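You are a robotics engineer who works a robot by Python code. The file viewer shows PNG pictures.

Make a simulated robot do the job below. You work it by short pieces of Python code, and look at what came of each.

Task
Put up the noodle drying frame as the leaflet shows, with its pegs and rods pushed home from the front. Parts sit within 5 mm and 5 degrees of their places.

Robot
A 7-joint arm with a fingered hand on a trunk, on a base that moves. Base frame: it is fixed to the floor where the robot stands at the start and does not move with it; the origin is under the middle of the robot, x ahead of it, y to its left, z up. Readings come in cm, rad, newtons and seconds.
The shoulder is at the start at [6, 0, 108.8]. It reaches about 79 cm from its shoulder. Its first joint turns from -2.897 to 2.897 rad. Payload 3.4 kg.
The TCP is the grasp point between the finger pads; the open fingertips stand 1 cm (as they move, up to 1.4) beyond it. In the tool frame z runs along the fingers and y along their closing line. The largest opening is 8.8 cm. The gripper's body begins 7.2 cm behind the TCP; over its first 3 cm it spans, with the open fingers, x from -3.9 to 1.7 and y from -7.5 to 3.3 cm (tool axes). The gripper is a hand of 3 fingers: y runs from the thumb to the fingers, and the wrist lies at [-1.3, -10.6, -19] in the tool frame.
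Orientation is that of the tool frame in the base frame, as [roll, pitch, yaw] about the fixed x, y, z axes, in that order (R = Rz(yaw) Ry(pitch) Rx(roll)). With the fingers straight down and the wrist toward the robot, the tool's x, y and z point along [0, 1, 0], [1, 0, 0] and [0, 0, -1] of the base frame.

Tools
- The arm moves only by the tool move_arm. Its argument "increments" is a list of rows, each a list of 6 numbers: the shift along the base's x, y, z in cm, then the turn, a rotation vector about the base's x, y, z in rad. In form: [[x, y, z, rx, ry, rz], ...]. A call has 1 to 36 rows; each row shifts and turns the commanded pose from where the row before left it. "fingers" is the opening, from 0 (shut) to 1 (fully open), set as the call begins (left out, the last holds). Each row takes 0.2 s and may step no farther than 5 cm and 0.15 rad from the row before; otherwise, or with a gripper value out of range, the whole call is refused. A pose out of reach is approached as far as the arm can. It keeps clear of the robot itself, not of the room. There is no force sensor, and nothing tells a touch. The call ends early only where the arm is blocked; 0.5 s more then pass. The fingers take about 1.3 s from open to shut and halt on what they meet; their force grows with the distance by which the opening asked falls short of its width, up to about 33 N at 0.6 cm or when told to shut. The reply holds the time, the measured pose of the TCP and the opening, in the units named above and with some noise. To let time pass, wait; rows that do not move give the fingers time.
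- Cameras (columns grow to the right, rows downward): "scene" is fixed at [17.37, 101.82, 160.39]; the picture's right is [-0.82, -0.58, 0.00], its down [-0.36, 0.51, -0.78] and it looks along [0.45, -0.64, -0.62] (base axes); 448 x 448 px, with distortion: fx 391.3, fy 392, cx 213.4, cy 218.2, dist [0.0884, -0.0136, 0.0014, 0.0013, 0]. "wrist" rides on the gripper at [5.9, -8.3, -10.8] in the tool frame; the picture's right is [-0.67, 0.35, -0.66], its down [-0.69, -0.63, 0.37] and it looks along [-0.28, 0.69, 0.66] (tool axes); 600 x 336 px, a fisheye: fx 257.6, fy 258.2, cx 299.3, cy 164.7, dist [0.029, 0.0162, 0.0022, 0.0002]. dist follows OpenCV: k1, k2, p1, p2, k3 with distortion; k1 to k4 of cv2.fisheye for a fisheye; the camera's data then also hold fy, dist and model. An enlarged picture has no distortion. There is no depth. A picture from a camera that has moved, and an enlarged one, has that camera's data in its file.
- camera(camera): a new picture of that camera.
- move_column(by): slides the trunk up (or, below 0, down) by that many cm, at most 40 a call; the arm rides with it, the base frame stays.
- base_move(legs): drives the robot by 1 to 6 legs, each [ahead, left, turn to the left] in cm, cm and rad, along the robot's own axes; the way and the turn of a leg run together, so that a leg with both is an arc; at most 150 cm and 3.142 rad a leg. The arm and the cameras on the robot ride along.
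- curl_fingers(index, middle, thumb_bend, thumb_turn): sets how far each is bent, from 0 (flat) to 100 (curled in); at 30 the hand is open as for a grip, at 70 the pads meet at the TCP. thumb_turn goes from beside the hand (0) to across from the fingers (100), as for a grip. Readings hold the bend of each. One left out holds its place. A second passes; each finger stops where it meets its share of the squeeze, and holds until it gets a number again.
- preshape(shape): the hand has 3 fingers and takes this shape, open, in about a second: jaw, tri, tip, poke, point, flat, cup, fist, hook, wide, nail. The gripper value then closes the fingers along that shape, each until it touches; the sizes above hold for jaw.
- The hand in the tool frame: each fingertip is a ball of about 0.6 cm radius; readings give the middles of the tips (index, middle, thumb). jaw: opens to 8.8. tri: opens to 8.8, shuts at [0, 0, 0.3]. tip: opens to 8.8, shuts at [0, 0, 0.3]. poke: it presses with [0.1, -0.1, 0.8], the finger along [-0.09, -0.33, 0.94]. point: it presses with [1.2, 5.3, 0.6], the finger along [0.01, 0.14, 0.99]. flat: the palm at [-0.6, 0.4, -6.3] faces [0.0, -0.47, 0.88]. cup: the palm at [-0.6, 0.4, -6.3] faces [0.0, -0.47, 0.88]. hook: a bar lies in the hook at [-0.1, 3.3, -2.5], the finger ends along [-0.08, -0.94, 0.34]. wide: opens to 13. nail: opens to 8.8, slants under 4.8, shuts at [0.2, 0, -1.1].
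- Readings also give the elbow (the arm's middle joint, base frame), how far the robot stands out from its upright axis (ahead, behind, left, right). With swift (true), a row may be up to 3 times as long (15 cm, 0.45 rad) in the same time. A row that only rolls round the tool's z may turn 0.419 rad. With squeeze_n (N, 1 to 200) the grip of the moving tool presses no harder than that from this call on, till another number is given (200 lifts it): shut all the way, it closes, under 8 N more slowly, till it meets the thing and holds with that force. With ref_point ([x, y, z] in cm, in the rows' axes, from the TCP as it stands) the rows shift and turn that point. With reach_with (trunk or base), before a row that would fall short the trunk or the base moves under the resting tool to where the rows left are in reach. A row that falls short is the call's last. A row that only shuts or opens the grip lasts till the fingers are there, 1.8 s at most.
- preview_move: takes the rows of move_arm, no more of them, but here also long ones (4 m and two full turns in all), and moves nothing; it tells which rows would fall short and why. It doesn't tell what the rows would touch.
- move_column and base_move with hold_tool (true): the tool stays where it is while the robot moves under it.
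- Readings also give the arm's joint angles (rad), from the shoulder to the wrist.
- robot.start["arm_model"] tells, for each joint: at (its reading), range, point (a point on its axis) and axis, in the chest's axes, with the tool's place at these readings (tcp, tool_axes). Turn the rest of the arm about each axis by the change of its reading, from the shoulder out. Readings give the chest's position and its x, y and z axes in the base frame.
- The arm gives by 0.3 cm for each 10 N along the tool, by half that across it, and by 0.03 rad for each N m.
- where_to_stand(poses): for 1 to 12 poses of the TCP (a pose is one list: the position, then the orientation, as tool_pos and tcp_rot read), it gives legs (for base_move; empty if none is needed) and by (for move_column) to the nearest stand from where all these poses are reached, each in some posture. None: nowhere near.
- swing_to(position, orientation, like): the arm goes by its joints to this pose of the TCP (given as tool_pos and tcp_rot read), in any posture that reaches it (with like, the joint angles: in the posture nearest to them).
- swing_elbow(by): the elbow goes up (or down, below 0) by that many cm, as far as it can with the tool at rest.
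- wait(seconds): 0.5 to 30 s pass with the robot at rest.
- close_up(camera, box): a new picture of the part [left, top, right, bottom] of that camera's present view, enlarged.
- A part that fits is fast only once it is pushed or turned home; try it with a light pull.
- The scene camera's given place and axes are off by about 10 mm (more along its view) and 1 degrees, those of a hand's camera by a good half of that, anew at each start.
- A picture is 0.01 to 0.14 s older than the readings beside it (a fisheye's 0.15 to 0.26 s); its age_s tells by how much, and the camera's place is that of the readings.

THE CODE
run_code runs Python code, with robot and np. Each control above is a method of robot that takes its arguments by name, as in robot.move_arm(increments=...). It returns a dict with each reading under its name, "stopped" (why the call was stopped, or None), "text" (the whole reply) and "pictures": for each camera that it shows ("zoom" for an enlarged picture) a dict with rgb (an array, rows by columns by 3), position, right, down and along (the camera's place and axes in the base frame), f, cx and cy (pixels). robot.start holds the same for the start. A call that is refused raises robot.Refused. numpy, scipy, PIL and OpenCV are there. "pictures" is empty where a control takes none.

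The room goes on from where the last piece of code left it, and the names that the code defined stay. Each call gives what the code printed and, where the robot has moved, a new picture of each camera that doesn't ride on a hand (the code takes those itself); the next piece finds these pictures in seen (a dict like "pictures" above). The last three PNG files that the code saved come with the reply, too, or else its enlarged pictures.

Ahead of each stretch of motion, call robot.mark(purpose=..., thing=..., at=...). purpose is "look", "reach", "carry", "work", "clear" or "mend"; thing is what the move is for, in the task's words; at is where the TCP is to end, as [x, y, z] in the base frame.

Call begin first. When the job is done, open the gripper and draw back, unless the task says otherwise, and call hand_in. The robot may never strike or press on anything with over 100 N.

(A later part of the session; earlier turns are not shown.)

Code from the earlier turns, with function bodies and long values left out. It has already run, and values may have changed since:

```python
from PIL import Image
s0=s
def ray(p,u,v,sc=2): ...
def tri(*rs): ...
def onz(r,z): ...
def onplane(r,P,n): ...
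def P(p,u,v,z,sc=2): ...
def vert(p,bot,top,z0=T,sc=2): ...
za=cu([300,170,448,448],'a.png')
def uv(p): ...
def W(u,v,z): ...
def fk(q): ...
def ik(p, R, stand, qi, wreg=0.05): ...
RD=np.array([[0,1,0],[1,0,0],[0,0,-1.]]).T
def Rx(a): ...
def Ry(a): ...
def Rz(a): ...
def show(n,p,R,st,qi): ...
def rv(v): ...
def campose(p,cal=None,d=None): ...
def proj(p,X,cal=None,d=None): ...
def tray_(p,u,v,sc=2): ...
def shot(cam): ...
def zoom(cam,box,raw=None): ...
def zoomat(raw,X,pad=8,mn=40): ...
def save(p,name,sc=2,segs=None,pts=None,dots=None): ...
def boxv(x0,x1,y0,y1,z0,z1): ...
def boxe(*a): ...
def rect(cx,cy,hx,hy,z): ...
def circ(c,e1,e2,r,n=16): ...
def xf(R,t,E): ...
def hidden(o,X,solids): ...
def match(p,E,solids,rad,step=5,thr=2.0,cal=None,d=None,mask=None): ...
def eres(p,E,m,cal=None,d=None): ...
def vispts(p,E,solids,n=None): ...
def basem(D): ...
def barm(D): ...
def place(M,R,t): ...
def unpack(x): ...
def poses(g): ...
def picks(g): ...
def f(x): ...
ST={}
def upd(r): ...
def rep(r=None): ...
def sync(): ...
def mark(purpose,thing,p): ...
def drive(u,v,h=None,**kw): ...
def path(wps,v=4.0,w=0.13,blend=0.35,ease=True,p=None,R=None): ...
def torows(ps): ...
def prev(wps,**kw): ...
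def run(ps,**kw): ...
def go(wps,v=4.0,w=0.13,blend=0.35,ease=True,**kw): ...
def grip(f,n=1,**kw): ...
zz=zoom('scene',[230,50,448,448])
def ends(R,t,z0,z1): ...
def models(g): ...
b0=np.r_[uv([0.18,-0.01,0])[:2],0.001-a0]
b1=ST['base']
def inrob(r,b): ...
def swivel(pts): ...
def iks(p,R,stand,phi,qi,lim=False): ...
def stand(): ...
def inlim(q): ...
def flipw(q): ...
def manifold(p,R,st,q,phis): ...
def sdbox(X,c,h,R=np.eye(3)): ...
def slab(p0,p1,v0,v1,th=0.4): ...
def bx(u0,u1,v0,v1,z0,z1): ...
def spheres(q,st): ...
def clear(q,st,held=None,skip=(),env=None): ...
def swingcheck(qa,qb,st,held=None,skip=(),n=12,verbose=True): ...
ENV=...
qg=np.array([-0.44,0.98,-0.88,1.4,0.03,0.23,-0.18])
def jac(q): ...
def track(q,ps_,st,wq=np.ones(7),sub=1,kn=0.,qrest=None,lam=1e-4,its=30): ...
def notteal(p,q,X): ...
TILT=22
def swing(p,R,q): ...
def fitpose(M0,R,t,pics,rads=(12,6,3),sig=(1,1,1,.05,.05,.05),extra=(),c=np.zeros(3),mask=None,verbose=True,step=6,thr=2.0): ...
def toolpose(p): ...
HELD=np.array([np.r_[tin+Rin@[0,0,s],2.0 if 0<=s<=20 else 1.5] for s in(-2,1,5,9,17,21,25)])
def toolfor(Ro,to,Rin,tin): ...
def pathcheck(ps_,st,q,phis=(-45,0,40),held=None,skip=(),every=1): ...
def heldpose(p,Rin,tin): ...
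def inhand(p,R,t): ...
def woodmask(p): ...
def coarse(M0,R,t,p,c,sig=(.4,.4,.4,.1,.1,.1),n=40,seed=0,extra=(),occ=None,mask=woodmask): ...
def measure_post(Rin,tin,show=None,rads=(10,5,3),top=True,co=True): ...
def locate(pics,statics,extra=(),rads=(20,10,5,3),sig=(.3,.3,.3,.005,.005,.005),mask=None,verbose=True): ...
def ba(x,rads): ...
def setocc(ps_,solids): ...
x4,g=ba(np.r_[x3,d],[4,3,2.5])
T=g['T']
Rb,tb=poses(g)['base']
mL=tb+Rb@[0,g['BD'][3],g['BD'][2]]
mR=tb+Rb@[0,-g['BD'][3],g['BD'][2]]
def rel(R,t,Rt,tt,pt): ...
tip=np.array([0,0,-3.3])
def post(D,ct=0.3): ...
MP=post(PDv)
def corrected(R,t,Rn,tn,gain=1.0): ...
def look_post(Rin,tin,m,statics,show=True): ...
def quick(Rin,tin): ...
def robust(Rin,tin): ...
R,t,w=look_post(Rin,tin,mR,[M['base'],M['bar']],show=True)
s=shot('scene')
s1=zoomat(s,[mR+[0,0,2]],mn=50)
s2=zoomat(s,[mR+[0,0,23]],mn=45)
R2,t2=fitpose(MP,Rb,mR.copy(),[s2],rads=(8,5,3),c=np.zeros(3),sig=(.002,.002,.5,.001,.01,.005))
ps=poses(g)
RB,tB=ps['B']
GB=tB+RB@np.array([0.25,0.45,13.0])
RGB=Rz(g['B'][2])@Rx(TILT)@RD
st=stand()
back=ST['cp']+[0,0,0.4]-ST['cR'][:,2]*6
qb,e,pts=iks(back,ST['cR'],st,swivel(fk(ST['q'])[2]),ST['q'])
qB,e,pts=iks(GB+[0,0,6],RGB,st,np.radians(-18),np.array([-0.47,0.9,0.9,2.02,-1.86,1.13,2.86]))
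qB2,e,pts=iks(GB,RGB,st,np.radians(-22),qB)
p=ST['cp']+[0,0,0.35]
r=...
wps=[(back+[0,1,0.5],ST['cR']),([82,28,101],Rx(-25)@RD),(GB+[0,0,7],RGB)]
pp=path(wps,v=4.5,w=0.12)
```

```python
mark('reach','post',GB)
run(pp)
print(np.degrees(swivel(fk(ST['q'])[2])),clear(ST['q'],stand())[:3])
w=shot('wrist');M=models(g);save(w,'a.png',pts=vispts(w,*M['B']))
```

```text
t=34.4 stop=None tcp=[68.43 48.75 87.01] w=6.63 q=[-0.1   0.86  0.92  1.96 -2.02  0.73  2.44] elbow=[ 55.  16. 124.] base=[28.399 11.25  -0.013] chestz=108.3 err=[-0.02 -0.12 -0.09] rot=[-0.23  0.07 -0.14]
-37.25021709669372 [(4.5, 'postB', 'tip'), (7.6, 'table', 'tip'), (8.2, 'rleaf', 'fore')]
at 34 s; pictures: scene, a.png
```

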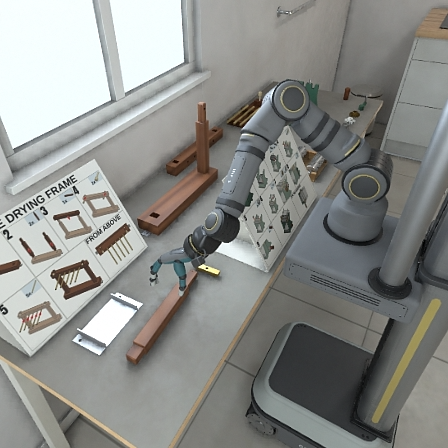

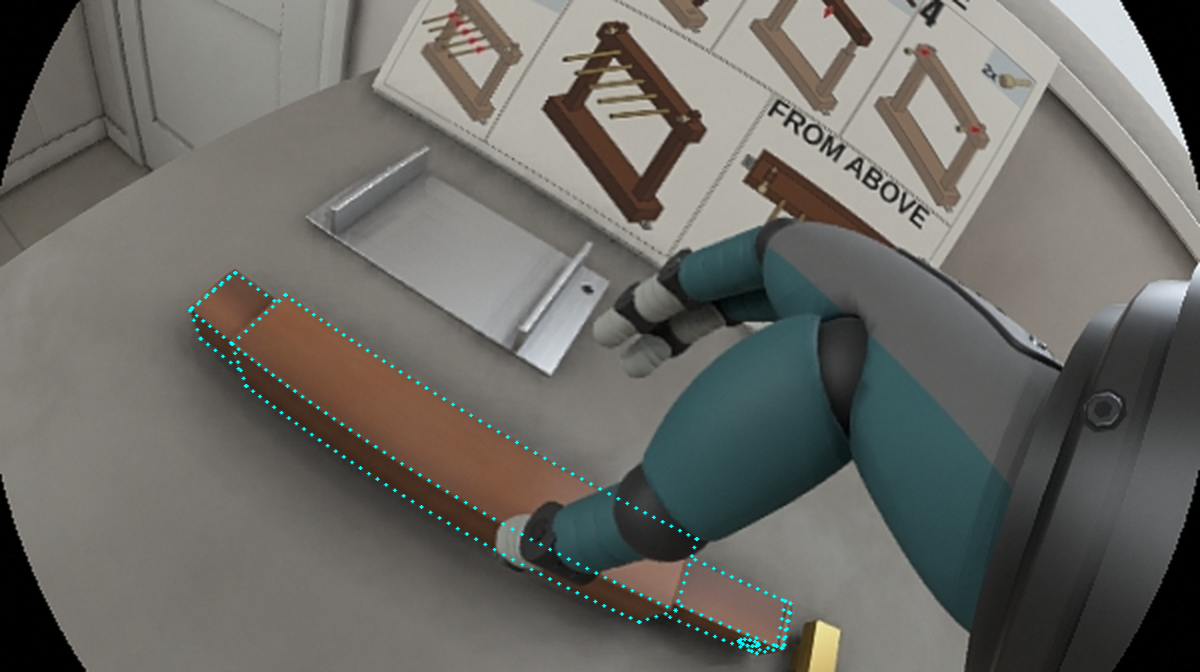

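```python
go([(GB,RGB)],v=2.8)
print(clear(ST['q'],stand(),skip=('postB','table'))[:2])
r=grip(0.0,squeeze_n=20)
print(r['fingertips'],r['bend'])
w=shot('wrist');Rin,tin=inhand(w,RB,tB)
Rin,tin,w,pics=measure_post(Rin,tin,'a.png');print((tin+Rin@tip).round(2),(tin+Rin@[0,0,13]).round(2))
```

```text
t=35.7 stop=None tcp=[68.24 48.6  80.01] w=6.63 q=[-0.17  1.06  0.81  1.91 -2.27  0.78  2.6 ] elbow=[ 58.  17. 119.] base=[28.399 11.25  -0.013] chestz=108.3 err=[-0.21 -0.26 -0.09] rot=[-0.23  0.07 -0.14]
[(4.3, 'rleaf', 'fore'), (12.8, 'rback', 'wrist')]
t=38.2 stop=None tcp=[68.27 48.56 80.01] w=2.60 q=[-0.17  1.06  0.81  1.91 -2.27  0.78  2.6 ] elbow=[ 58.  17. 119.] base=[28.399 11.25  -0.013] chestz=108.3 err=[-0.18 -0.3  -0.09] rot=[-0.23 -0.04 -0.13]
[[0.71, 1.74, 0.24], [-0.95, 1.83, 0.28], [-0.04, -2.25, 0.2]] [59.0, 59.0, 55.0, 100.0]
coarse [np.float64(25.3), np.float64(25.3), np.float64(25.3), np.float64(25.3)] [-0.23 -0.06 -0.07] [-0.  -0.7 -0.8]
fit n [303, 329, 214] med 0.57 shift [-0.01 -0.12  0.01] rot [ 0.45 -0.28  0.22] sd [0.   0.01 0.01]
[15.18 -0.24  6.33] [-0.   -0.33  0.38]
at 38 s; pictures: scene, a.png
```

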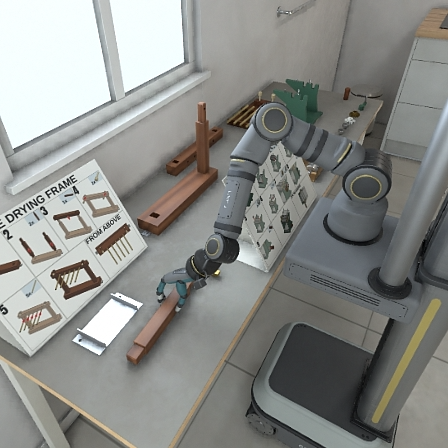

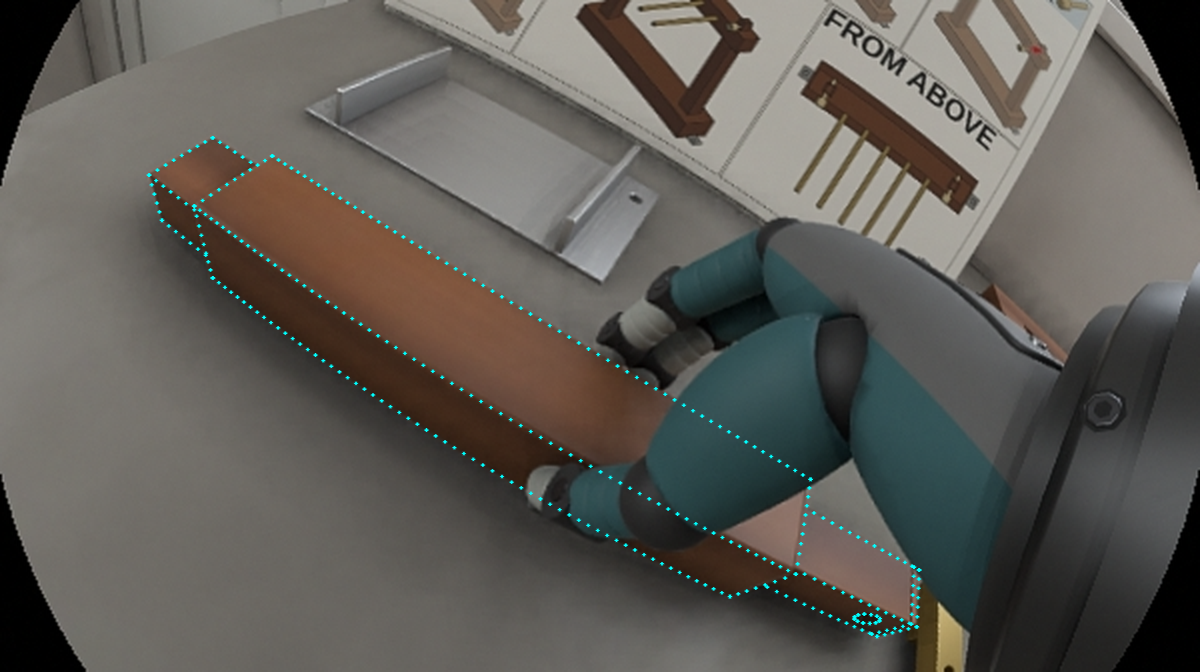

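```python
ENV.pop('postB',None)
pe,Re=toolfor(Rb,mL+[0,0,3.3+1.2],Rin,tin);print(pe)
wps=[(ST['cp']+[0.5,0,9],ST['cR']),([78,38,101],Rz(0)@Rx(-25)@RD),(pe+[-3,1,4.5],Re),(pe+[0,0,2.5],Re),(pe,Re)]
pp=path(wps,v=4.5,w=0.12);print(len(pp))
pathcheck(pp,stand(),ST['q'],phis=(-45,-15,20),held=HELD,every=2)
pathcheck([(pe-[0,0,4.8],Re)],stand(),qg,phis=(-45,-30,-15,0,20))
```

```text
[92.034 22.847 99.611]
18
0 [69. 49. 83.]  |-45 q567 [-2.2  0.8  2.5] (2.1, 'table', 'held') |-15 q567 [-2.2  0.5  2.9] (2.1, 'table', 'held') |20 q567 [-2.9  0.2 -2.2] (2.1, 'table', 'held')
2 [70. 48. 90.]  |-45 q567 [-1.9  0.9  2.2] (8.5, 'rleaf', 'fore') |-15 q567 [-1.6  0.5  2.3] (8.7, 'table', 'held') |20 q567 [-3.1 -0.1 -2.1] (8.7, 'table', 'held')
4 [72. 45. 93.]  |-45 q567 [-1.6  1.1  1.8] (9.1, 'table', 'held') |-15 q567 [-1.2  0.7  1.7] (9.1, 'table', 'held') |20 q567 [ 2.9 -0.4 -2.1] (9.1, 'table', 'held')
6 [75. 42. 97.]  |-45 q567 [-1.5  1.3  1.5] (8.5, 'rleaf', 'held') |-15 q567 [-1.1  0.9  1.4] (8.5, 'rleaf', 'held') |20 q567 [ 2.8 -0.7 -2.2] (8.5, 'rleaf', 'held')
8 [ 78.  39. 100.]  |-45 q567 [-1.5  1.5  1.3] (9.6, 'table', 'held') |-15 q567 [-1.1  1.2  1.2] (9.6, 'table', 'held') |20 q567 [ 2.7 -0.9 -2.3] (9.6, 'table', 'held')
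10 [ 81.  35. 102.]  |-45 q567 [-1.6  1.6  1. ] (9.3, 'table', 'held') |-15 q567 [-1.2  1.3  1. ] (9.3, 'table', 'held') |20 q567 [ 2.6 -1.1 -2.4] (9.3, 'table', 'held')
12 [ 84.  30. 103.]  |-45 q567 [-1.8  1.7  0.8] (7.1, 'fleaf', 'held') |-15 q567 [-1.3  1.4  0.8] (7.1, 'fleaf', 'held') |20 q567 [ 2.4 -1.2 -2.5] (7.1, 'fleaf', 'held')
14 [ 87.  26. 104.]  |-45 q567 [-1.9  1.7  0.6] (5.2, 'base', 'held') |-15 q567 [-1.5  1.5  0.6] (5.2, 'base', 'held') |20 q567 [ 2.3 -1.3 -2.6] (5.2, 'base', 'held')
16 [ 92.  23. 101.]  |-45 q567 [-2.1  1.6  0.5] (2.7, 'base', 'held') |-15 q567 [-1.6  1.5  0.5] (2.7, 'base', 'held') |20 q567 [ 2.2 -1.3 -2.7] (2.7, 'base', 'held')
17 [ 92.  23. 100.]  |-45 q567 [-2.1  1.6  0.5] (1.1, 'base', 'held') |-15 q567 [-1.6  1.5  0.5] (1.1, 'base', 'held') |20 q567 [ 2.2 -1.3 -2.7] (1.1, 'base', 'held')
0 [92. 23. 95.]  |-45 q567 [-2.1  1.6  0.6] (0.5, 'rleaf', 'fore') |-30 q567 [-1.8  1.5  0.6] (1.8, 'rleaf', 'fore') |-15 q567 [-1.6  1.5  0.6] (3.0, 'rleaf', 'fore') |0 q567 [-1.3  1.4  0.6] (3.1, 'fleaf', 'hand') |20 q567 [-1.   1.3  0.5] (3.1, 'fleaf', 'hand')
at 38 s; pictures: none, as the robot has not moved
```

```python
mark('carry','post',pe-[0,0,4.5])
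run(pp)
print(np.degrees(swivel(fk(ST['q'])[2])),clear(ST['q'],stand())[:3])
M=models(g);MpR=place(MP,Rb,mR)
Rin,tin=robust(Rin,tin)
R,t,w=look_post(Rin,tin,mL,[M['base'],M['bar']],show=True);Rin,tin=inhand(w,R,t);print((tin+Rin@tip).round(2),ST['r']['fingertips'],ST['r']['bend'])
```

```text
t=42.4 stop=None tcp=[91.99 23.08 99.6 ] w=2.51 q=[-0.39  1.24  0.48  0.7  -1.75  1.53  0.53] elbow=[ 58.  22. 114.] base=[28.399 11.25  -0.013] chestz=108.3 err=[-0.05  0.23 -0.01] rot=[-0.17 -0.31 -0.2 ]
-25.9728791744225 [(4.8, 'rleaf', 'fore'), (5.1, 'fleaf', 'hand'), (11.5, 'sill', 'finger')]
coarse [np.float64(35.4), np.float64(35.4), np.float64(35.4), np.float64(35.4)] [ 0.08 -0.15 -0.11] [-1.4 -0.2 -0.6]
locate n [228, 180] med 0.34 [-0.23  0.08  0.21] [-0.34  0.14 -0.15]
fit n [329, 300, 191] med 0.58 shift [-0.01 -0.02  0.04] rot [-0.5  -0.15  0.2 ] sd [0.01 0.01 0.01]
  tip offset [ 0.1  -0.47  1.36] rot [-2.48 -0.68 -0.73]
fit n [325, 300, 192, 155, 233] med 0.65 shift [ 0.   -0.01 -0.02] rot [-0.05 -0.03  0.01] sd [0.01 0.01 0.01]
  tip offset [ 0.11 -0.48  1.34] rot [-2.53 -0.71 -0.72]
[15.05 -0.09  6.9 ] [[0.4, 1.79, 0.33], [-0.95, 1.83, 0.28], [-0.04, -2.25, 0.2]] [59.0, 59.0, 55.0, 100.0]
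at 42 s; pictures: scene, b.png, c.png
```

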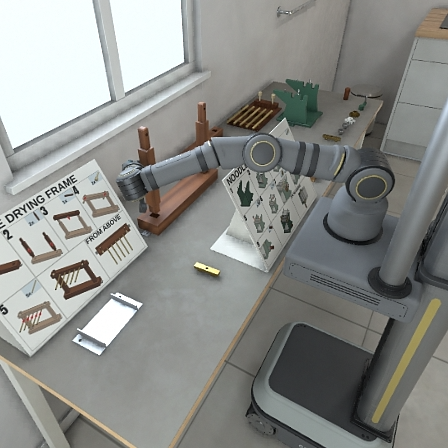

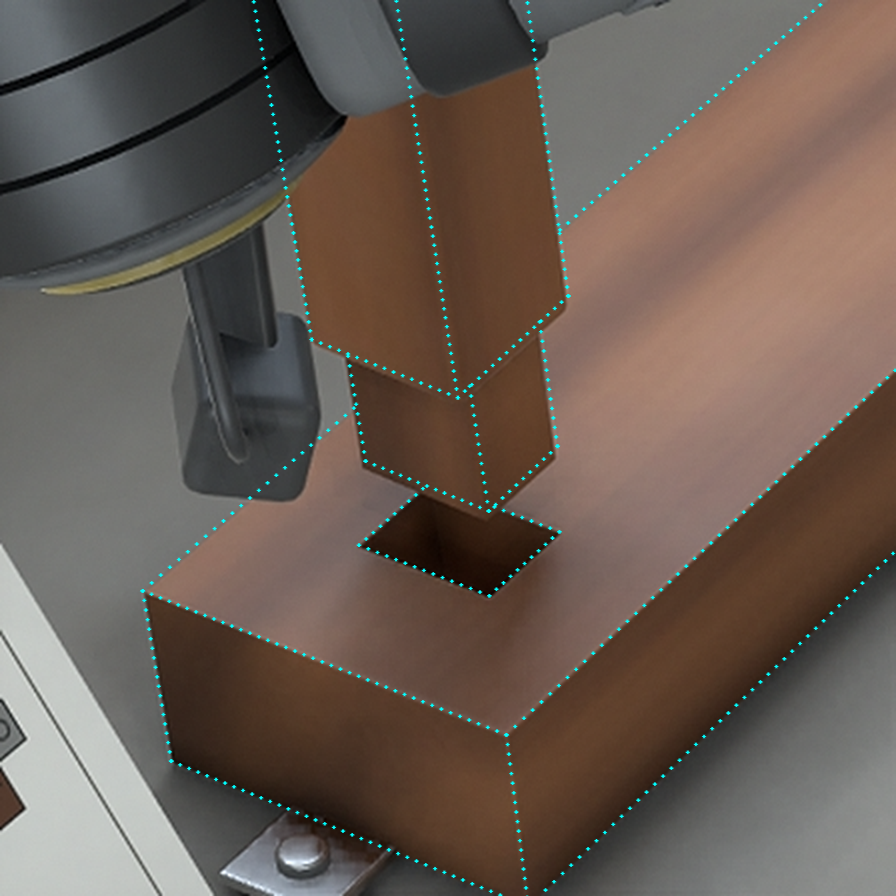

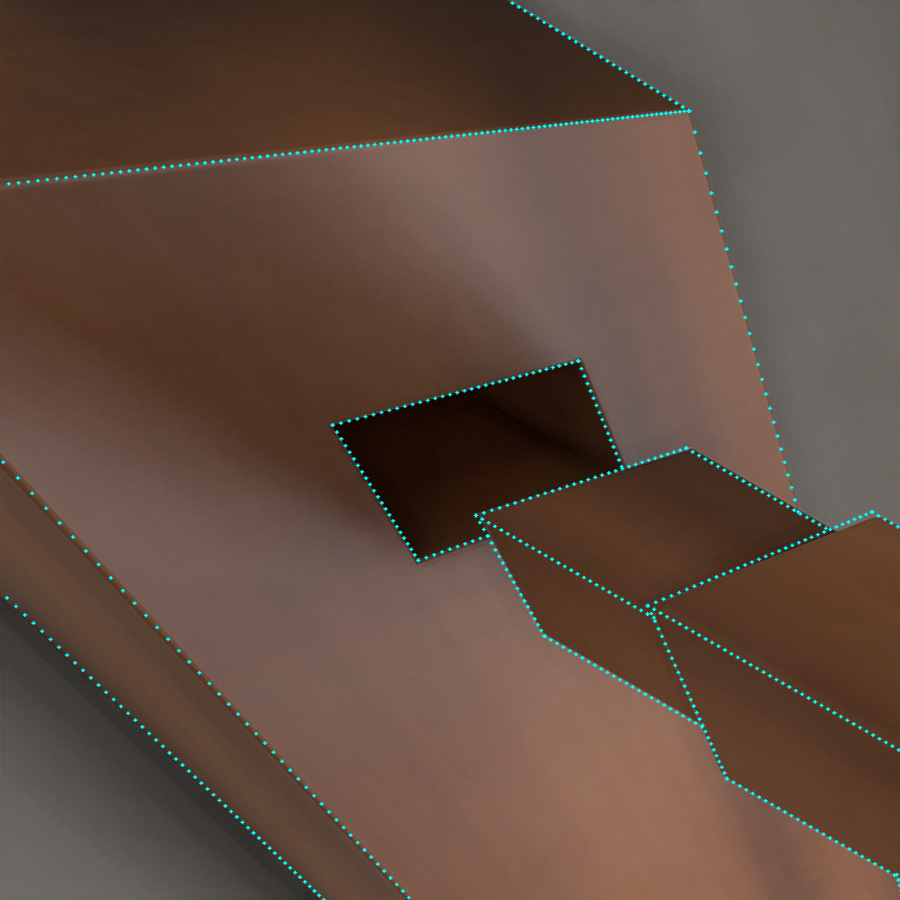

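```python
p1,R1=corrected(R,t,Rb,mL+[0,0,3.3+0.35])
go([(p1,R1)],v=0.5,w=0.02)
print(np.degrees(swivel(fk(ST['q'])[2])),clear(ST['q'],stand())[:2])
Rin,tin=robust(Rin,tin)
R,t,w=look_post(Rin,tin,mL,[M['base'],M['bar']],show=True);Rin,tin=inhand(w,R,t);print((tin+Rin@tip).round(2),ST['r']['fingertips'],ST['r']['bend'])
```

```text
t=43.7 stop=None tcp=[92.22 22.66 98.65] w=2.51 q=[-0.35  1.21  0.5   0.78 -1.73  1.5   0.57] elbow=[ 58.  21. 115.] base=[28.399 11.25  -0.013] chestz=108.3 err=[0.1  0.04 0.01] rot=[-0.12 -0.06  0.11]
-26.526805139457668 [(5.0, 'fleaf', 'hand'), (5.2, 'rleaf', 'fore')]
coarse [np.float64(39.6), np.float64(39.6), np.float64(39.6), np.float64(39.6)] [ 0.04 -0.07  0.16] [0.5 0.4 0.1]
locate n [195, 167] med 0.33 [0.01 0.2  0.1 ] [-0.59  0.    0.11]
fit n [330, 268, 244] med 0.54 shift [ 0.04 -0.09 -0.1 ] rot [-0.52 -0.26 -0.07] sd [0.01 0.02 0.02]
  tip offset [ 0.04 -0.1   0.36] rot [-0.13  0.14  0.45]
fit n [327, 269, 241, 169, 224] med 0.67 shift [ 0.01 -0.03 -0.04] rot [-0.13 -0.07  0.01] sd [0.01 0.01 0.01]
  tip offset [ 0.05 -0.13  0.32] rot [-0.26  0.07  0.46]
[15.02 -0.1   6.92] [[0.4, 1.79, 0.33], [-0.95, 1.83, 0.28], [-0.04, -2.25, 0.2]] [59.0, 59.0, 55.0, 100.0]
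at 44 s; pictures: scene, b.png, c.png
```

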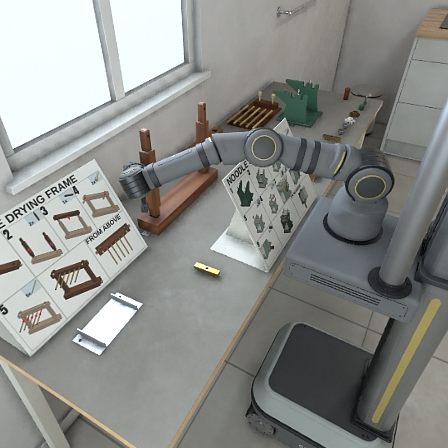

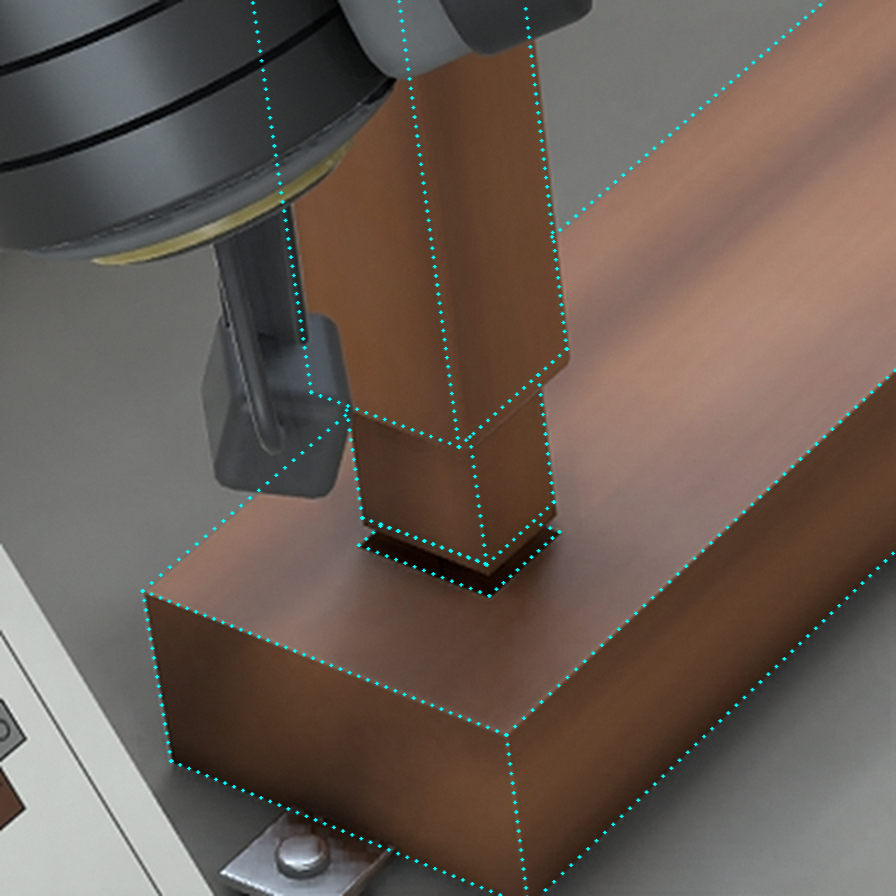

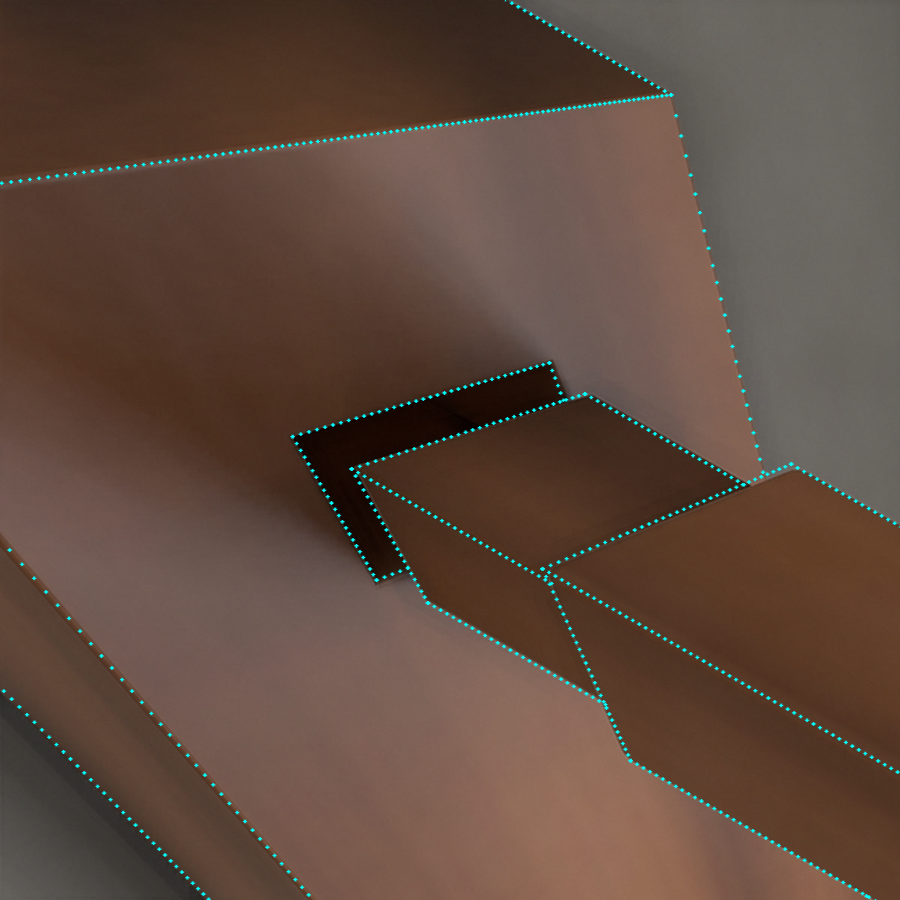

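```python
p4=ST['cp']+[-0.03,0.08,0];R1=ST['cR']
mark('work','post',p4-[0,0,3.65])
z0=ST['p'][2]
run([(p4-[0,0,k],R1) for k in (0.2,0.55,0.9)])
R,t,w=look_post(Rin,tin,mL,[M['base'],M['bar']],show=True);Rin,tin=inhand(w,R,t)
depth=(t+R@tip-mL)[2]
if depth<-0.35:
    go([(p4-[0,0,0.32+3.3+0.3],R1)],v=0.7)
    print(np.degrees(swivel(fk(ST['q'])[2])),clear(ST['q'],stand())[:2])
    s=shot('scene');s1=zoomat(s,[mL+[0,0,2]],mn=50);s2=zoomat(s,[mL+[0,0,23]],mn=55)
    R2,t2=fitpose(MP,Rb,mL.copy(),[s2],rads=(8,5,3),c=np.zeros(3),sig=(.002,.002,.5,.001,.01,.005));rel(R2,t2,Rb,mL,np.zeros(3))
    save(s2,'a.png',pts=vispts(s2,*place(MP,R2,t2)));save(s1,'b.png')
    w=shot('wrist');p=zoomat(w,[mL+[-1.6,1.6,0]],mn=100);save(p,'c.png',1.3)
```

```text
t=44.8 stop=None tcp=[92.08 22.67 97.55] w=2.50 q=[-0.35  1.23  0.49  0.78 -1.73  1.49  0.59] elbow=[ 58.  21. 114.] base=[28.399 11.25  -0.013] chestz=108.3 err=[-0.01 -0.02 -0.19] rot=[-0.06  0.04  0.08]
locate n [185, 158] med 0.43 [-0.16  0.28  0.18] [-0.36 -0.05  0.14]
fit n [328, 248, 210] med 0.52 shift [-0.07  0.18  0.16] rot [0.73 0.24 0.39] sd [0.01 0.02 0.02]
  tip offset [-0.23  0.21 -0.47] rot [0.69 0.35 0.89]
fit n [321, 250, 208, 145, 238] med 0.62 shift [ 0.02 -0.02 -0.05] rot [-0.14 -0.09 -0.02] sd [0.01 0.02 0.01]
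  tip offset [-0.21  0.18 -0.53] rot [0.55 0.26 0.87]
t=46.3 stop=None tcp=[91.98 22.69 95.08] w=2.41 q=[-0.37  1.28  0.47  0.76 -1.73  1.48  0.63] elbow=[ 58.  21. 113.] base=[28.399 11.25  -0.013] chestz=108.5 err=[-0.11 -0.    0.36] rot=[-0.11 -0.4   0.04]
-25.78625451288975 [(3.1, 'rleaf', 'fore'), (3.6, 'fleaf', 'hand')]
fit n [229] med 0.25 shift [-0.   -0.    0.45] rot [ 0.01 -1.13  0.07] sd [0.   0.   0.04]
  tip offset [-0.   -0.    0.45] rot [ 0.03 -1.13  0.07]
at 46 s; pictures: scene, a.png, b.png, c.png
```

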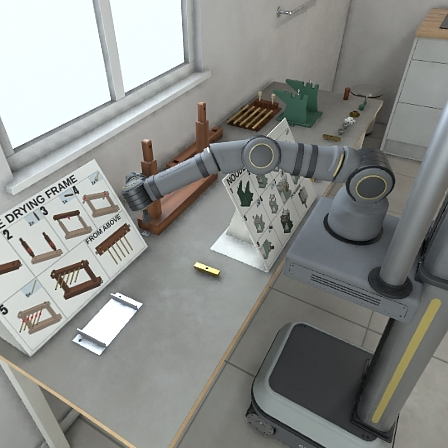

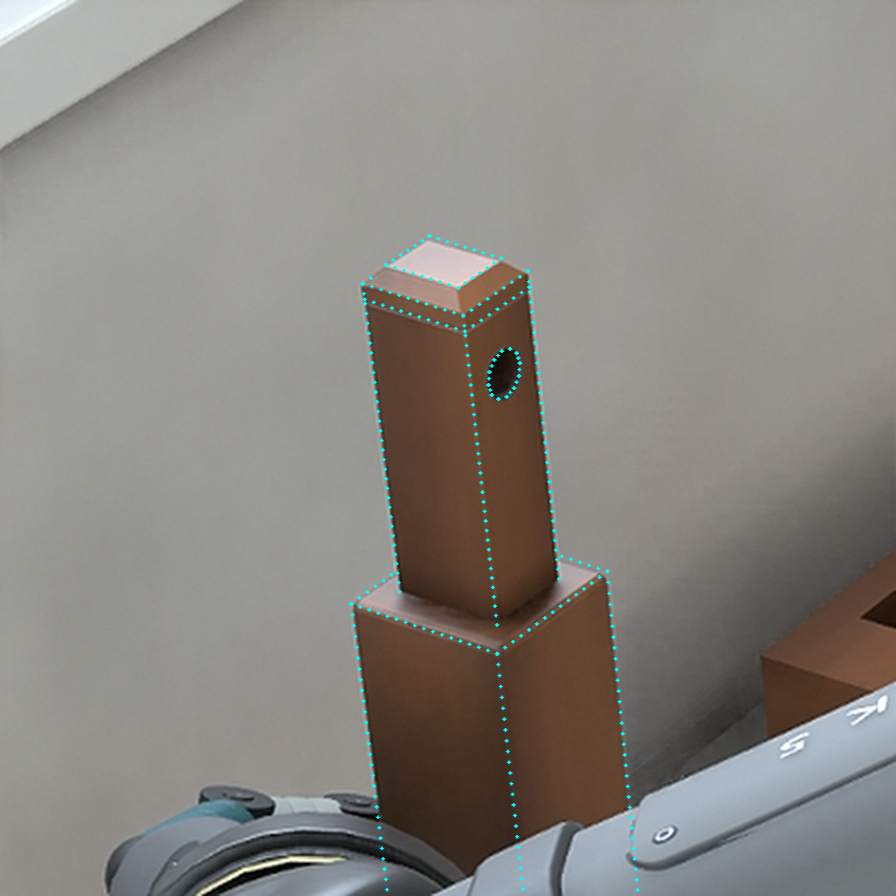

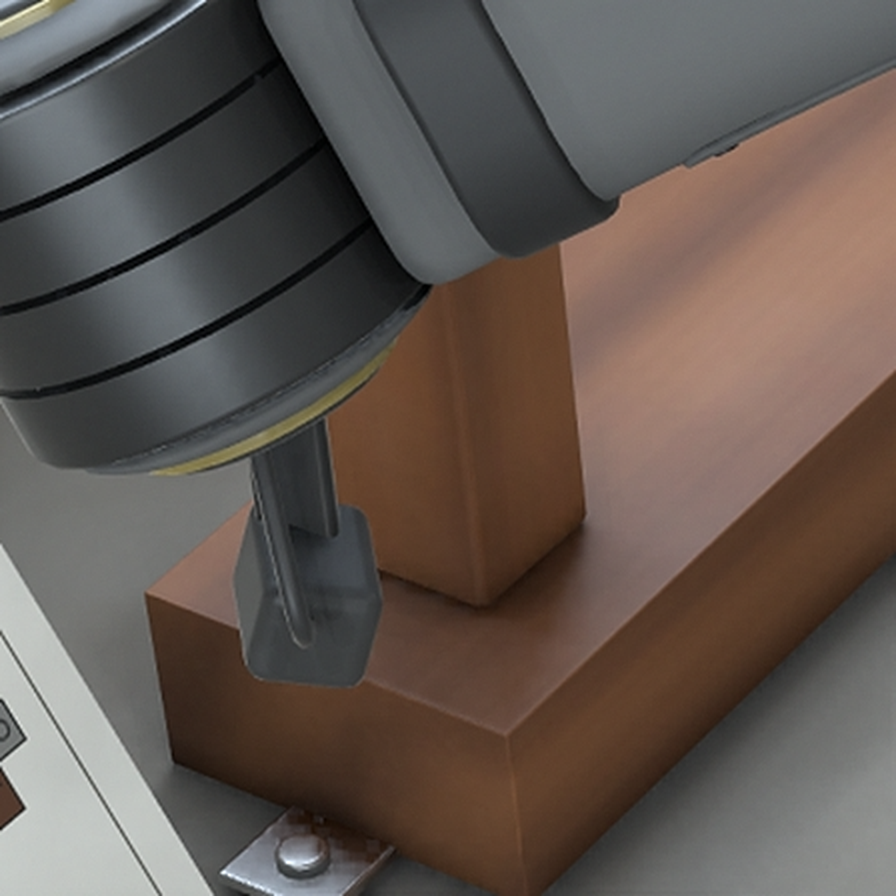

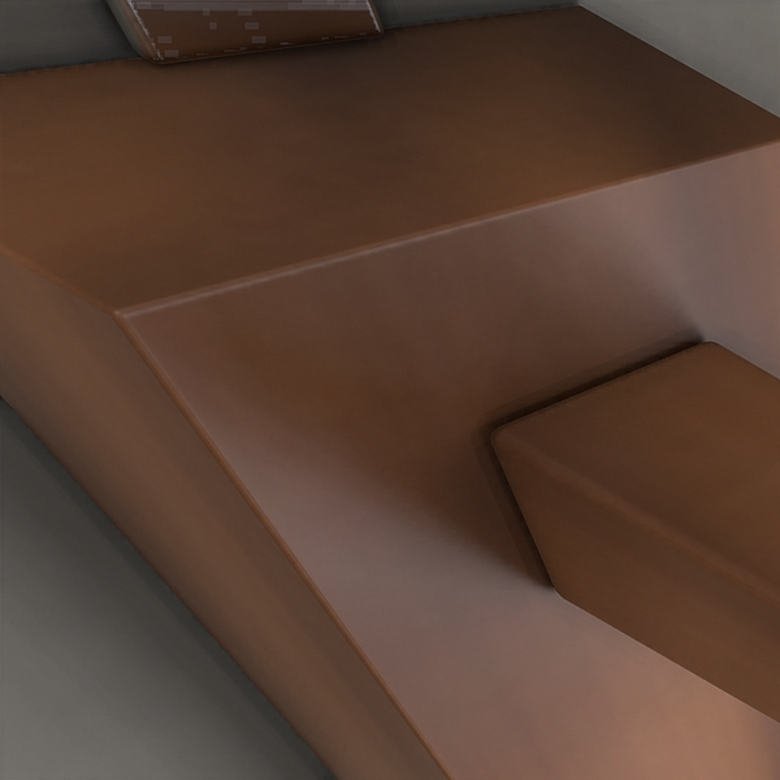

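```python
R2,t2=fitpose(MP,Rb,mL.copy(),[s1,s2],rads=(14,8,5,3),c=np.zeros(3),sig=(.02,.02,.5,.03,.03,.005),extra=M['base'][1]);rel(R2,t2,Rb,mL,np.zeros(3))
R,t,w=look_post(Rin,tin,mL,[M['base'],M['bar']],show=True)
s3=zoomat(s,[mR+[0,0,23]],mn=45);s4=zoomat(s,[mR+[0,0,10]],mn=60)
R3,t3=fitpose(MP,Rb,mR.copy(),[s3,s4],rads=(14,8,5,3),c=np.zeros(3),sig=(.02,.02,.02,.03,.03,.005),extra=M['base'][1]);rel(R3,t3,Rb,mR,np.zeros(3))
save(s1,'a.png',pts=vispts(s1,*place(MP,Rb,mL)))
```

```text
fit n [134, 232] med 0.34 shift [-0.01 -0.01  0.05] rot [ 1.3  -0.    0.08] sd [0.02 0.02 0.08]
  tip offset [-0.01 -0.01  0.05] rot [1.3  0.02 0.08]
locate n [87, 152] med 0.36 [-0.24 -0.02  0.12] [-0.2   0.04  0.13]
fit n [326, 232, 234] med 0.45 shift [-0.12  0.23  0.14] rot [0.84 0.42 0.42] sd [0.01 0.02 0.02]
  tip offset [-0.19  0.22 -3.05] rot [1.59 0.42 1.18]
fit n [325, 235, 234, 135, 238] med 0.45 shift [ 0.01 -0.02 -0.03] rot [-0.1  -0.07 -0.02] sd [0.01 0.02 0.01]
  tip offset [-0.18  0.2  -3.09] rot [1.49 0.35 1.17]
fit n [234, 191] med 0.21 shift [-0. -0.  0.] rot [ 0.34 -0.03  0.06] sd [0.02 0.02 0.02]
  tip offset [-0. -0.  0.] rot [ 0.34 -0.03  0.06]
at 46 s; pictures: b.png, c.png, a.png
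```

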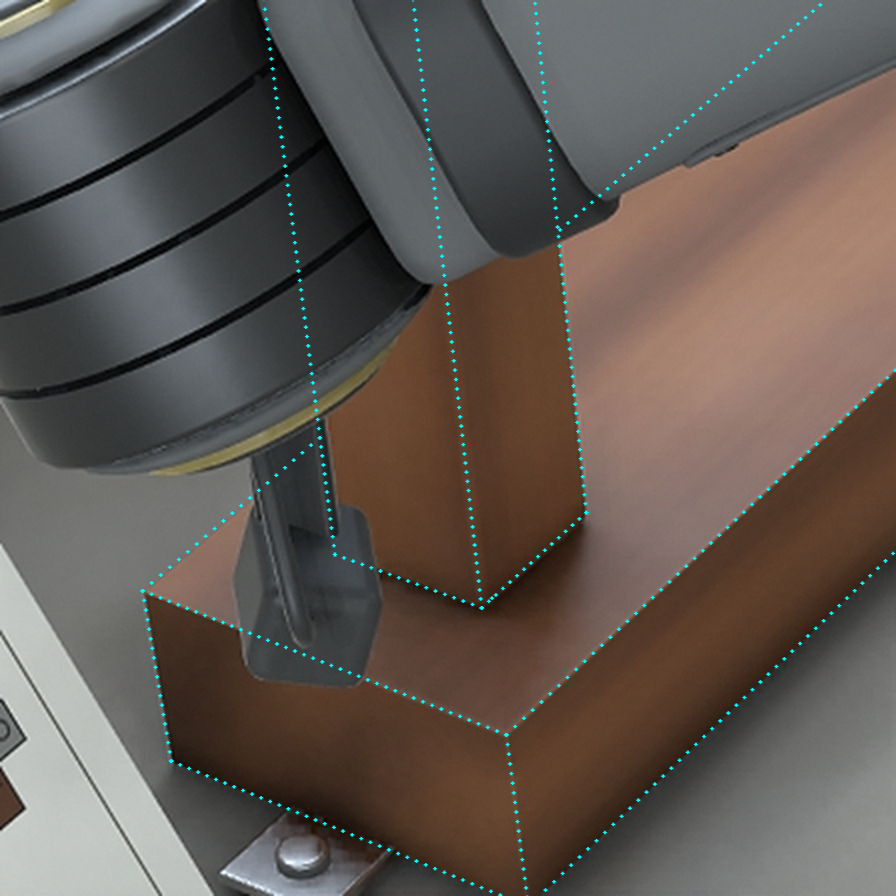

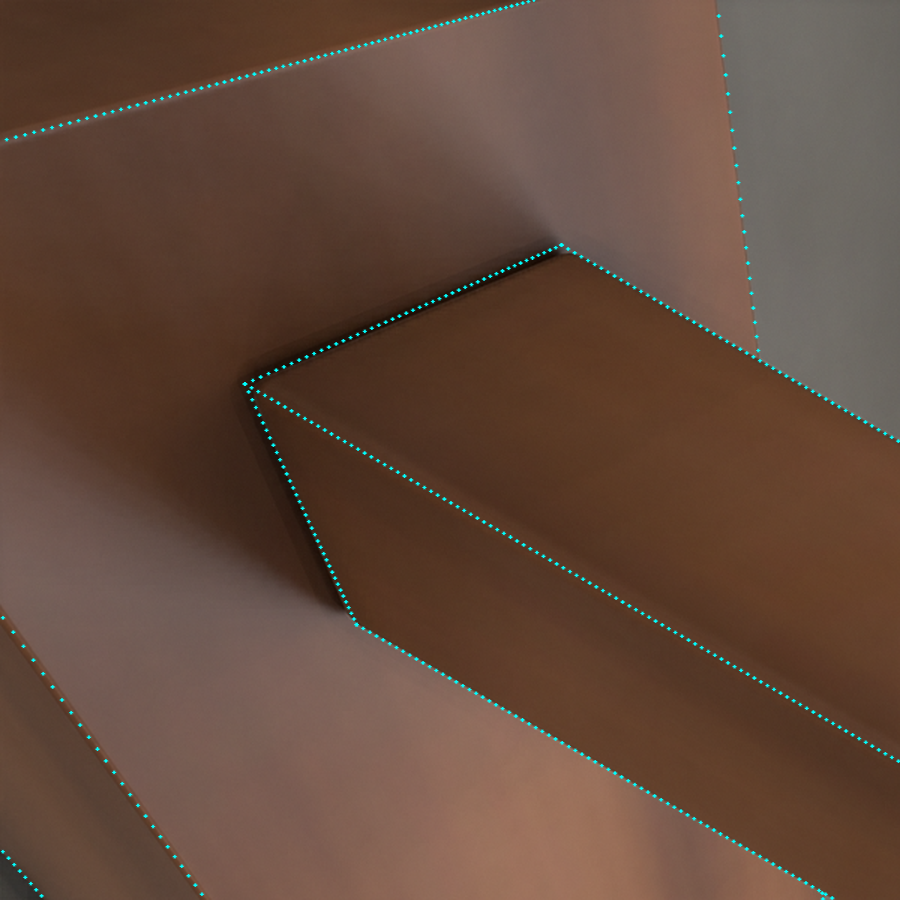

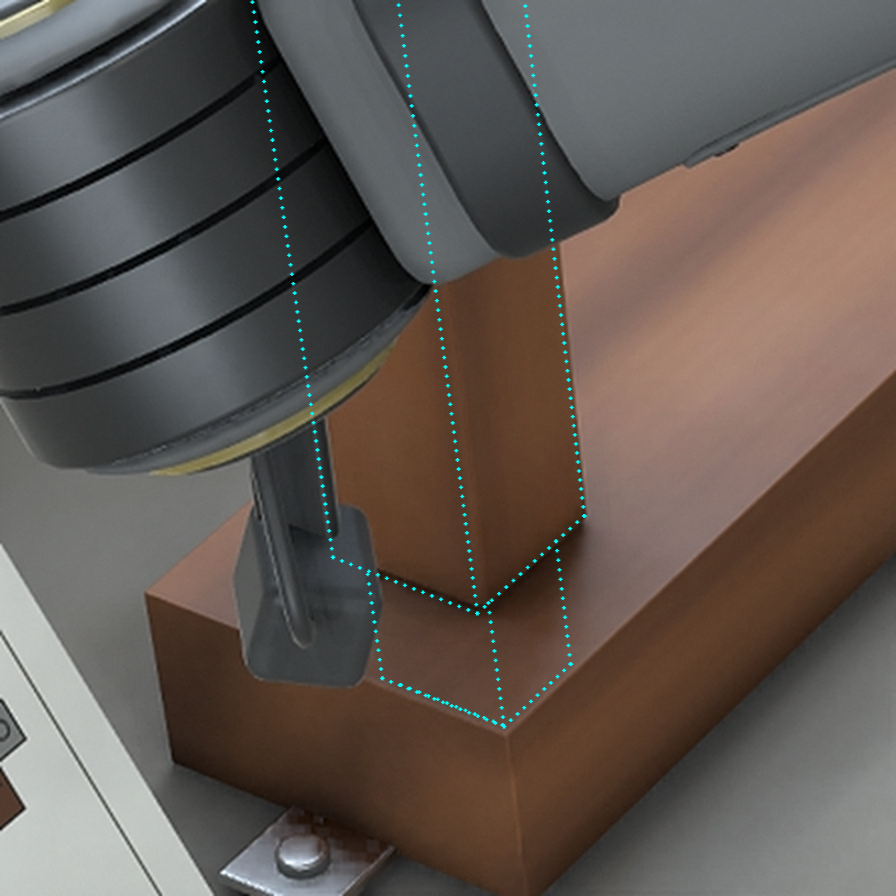

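```python
mark('work','post',ST['cp']+[0,0.28,0])
p=ST['cp'];R1=ST['cR']
run([(p+[0,0.14,0],Rx(-0.4)@R1),(p+[0,0.28,-0.05],Rx(-0.8)@R1)])
def postpose(m,verbose=True):
    s=shot('scene');a=zoomat(s,[m+[0,0,2]],mn=50);b=zoomat(s,[m+[0,0,23]],mn=55)
    R2,t2=fitpose(MP,Rb,m.copy(),[a,b],rads=(14,8,5,3),c=np.zeros(3),sig=(.02,.02,.3,.03,.03,.005),extra=M['base'][1]);rel(R2,t2,Rb,m,np.zeros(3))
    save(b,'a.png',1.5,pts=vispts(b,*place(MP,R2,t2)));return R2,t2
PL=postpose(mL)
```

```text
t=47.2 stop=None tcp=[92.05 22.93 95.11] w=2.51 q=[-0.38  1.3   0.46  0.72 -1.74  1.48  0.61] elbow=[ 58.  22. 112.] base=[28.399 11.25  -0.013] chestz=108.5 err=[-0.04 -0.04  0.44] rot=[-0.29 -0.43 -0.07]
fit n [129, 229] med 0.36 shift [-0.01 -0.01  0.02] rot [ 0.36 -0.02  0.07] sd [0.02 0.02 0.08]
  tip offset [-0.01 -0.01  0.02] rot [ 0.36 -0.01  0.07]
at 47 s; pictures: scene, a.png
```

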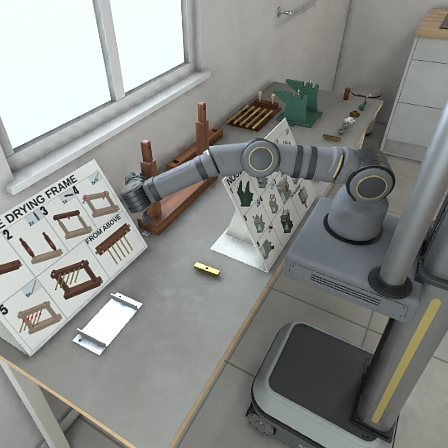

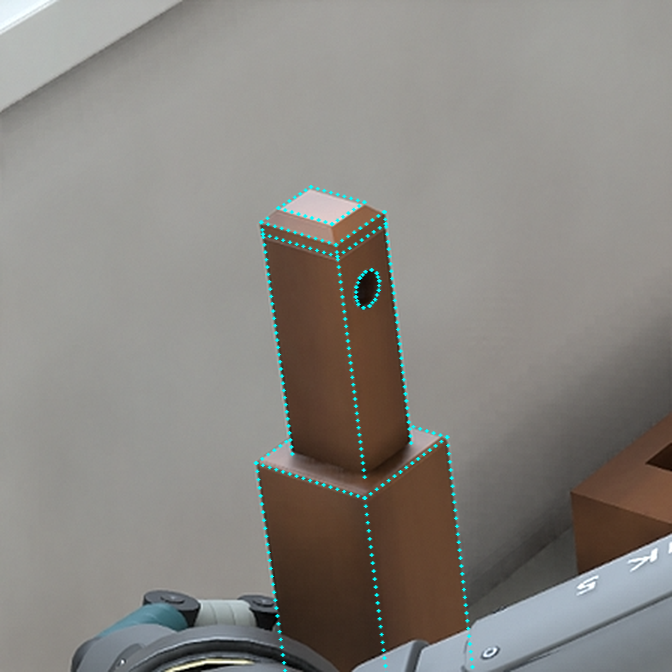

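```python
print('deck',tri(inrob(tray_(za,683,536),b0),inrob(tray_(zz,708,783,2.5),b1)))
s=shot('scene')
zt=zoom('scene',[280,110,360,190]);save(zt,'a.png')
zh=zoom('scene',[215,125,275,185]);save(zh,'b.png',1.5)
Image.fromarray(s0['rgb'][60:200,220:390]).resize((1020,840),Image.LANCZOS).save('c.png')
```

```text
deck (array([ 16.754, -16.965,  20.885]), [0.17, 0.17])
at 47 s; pictures: a.png, b.png, c.png
```

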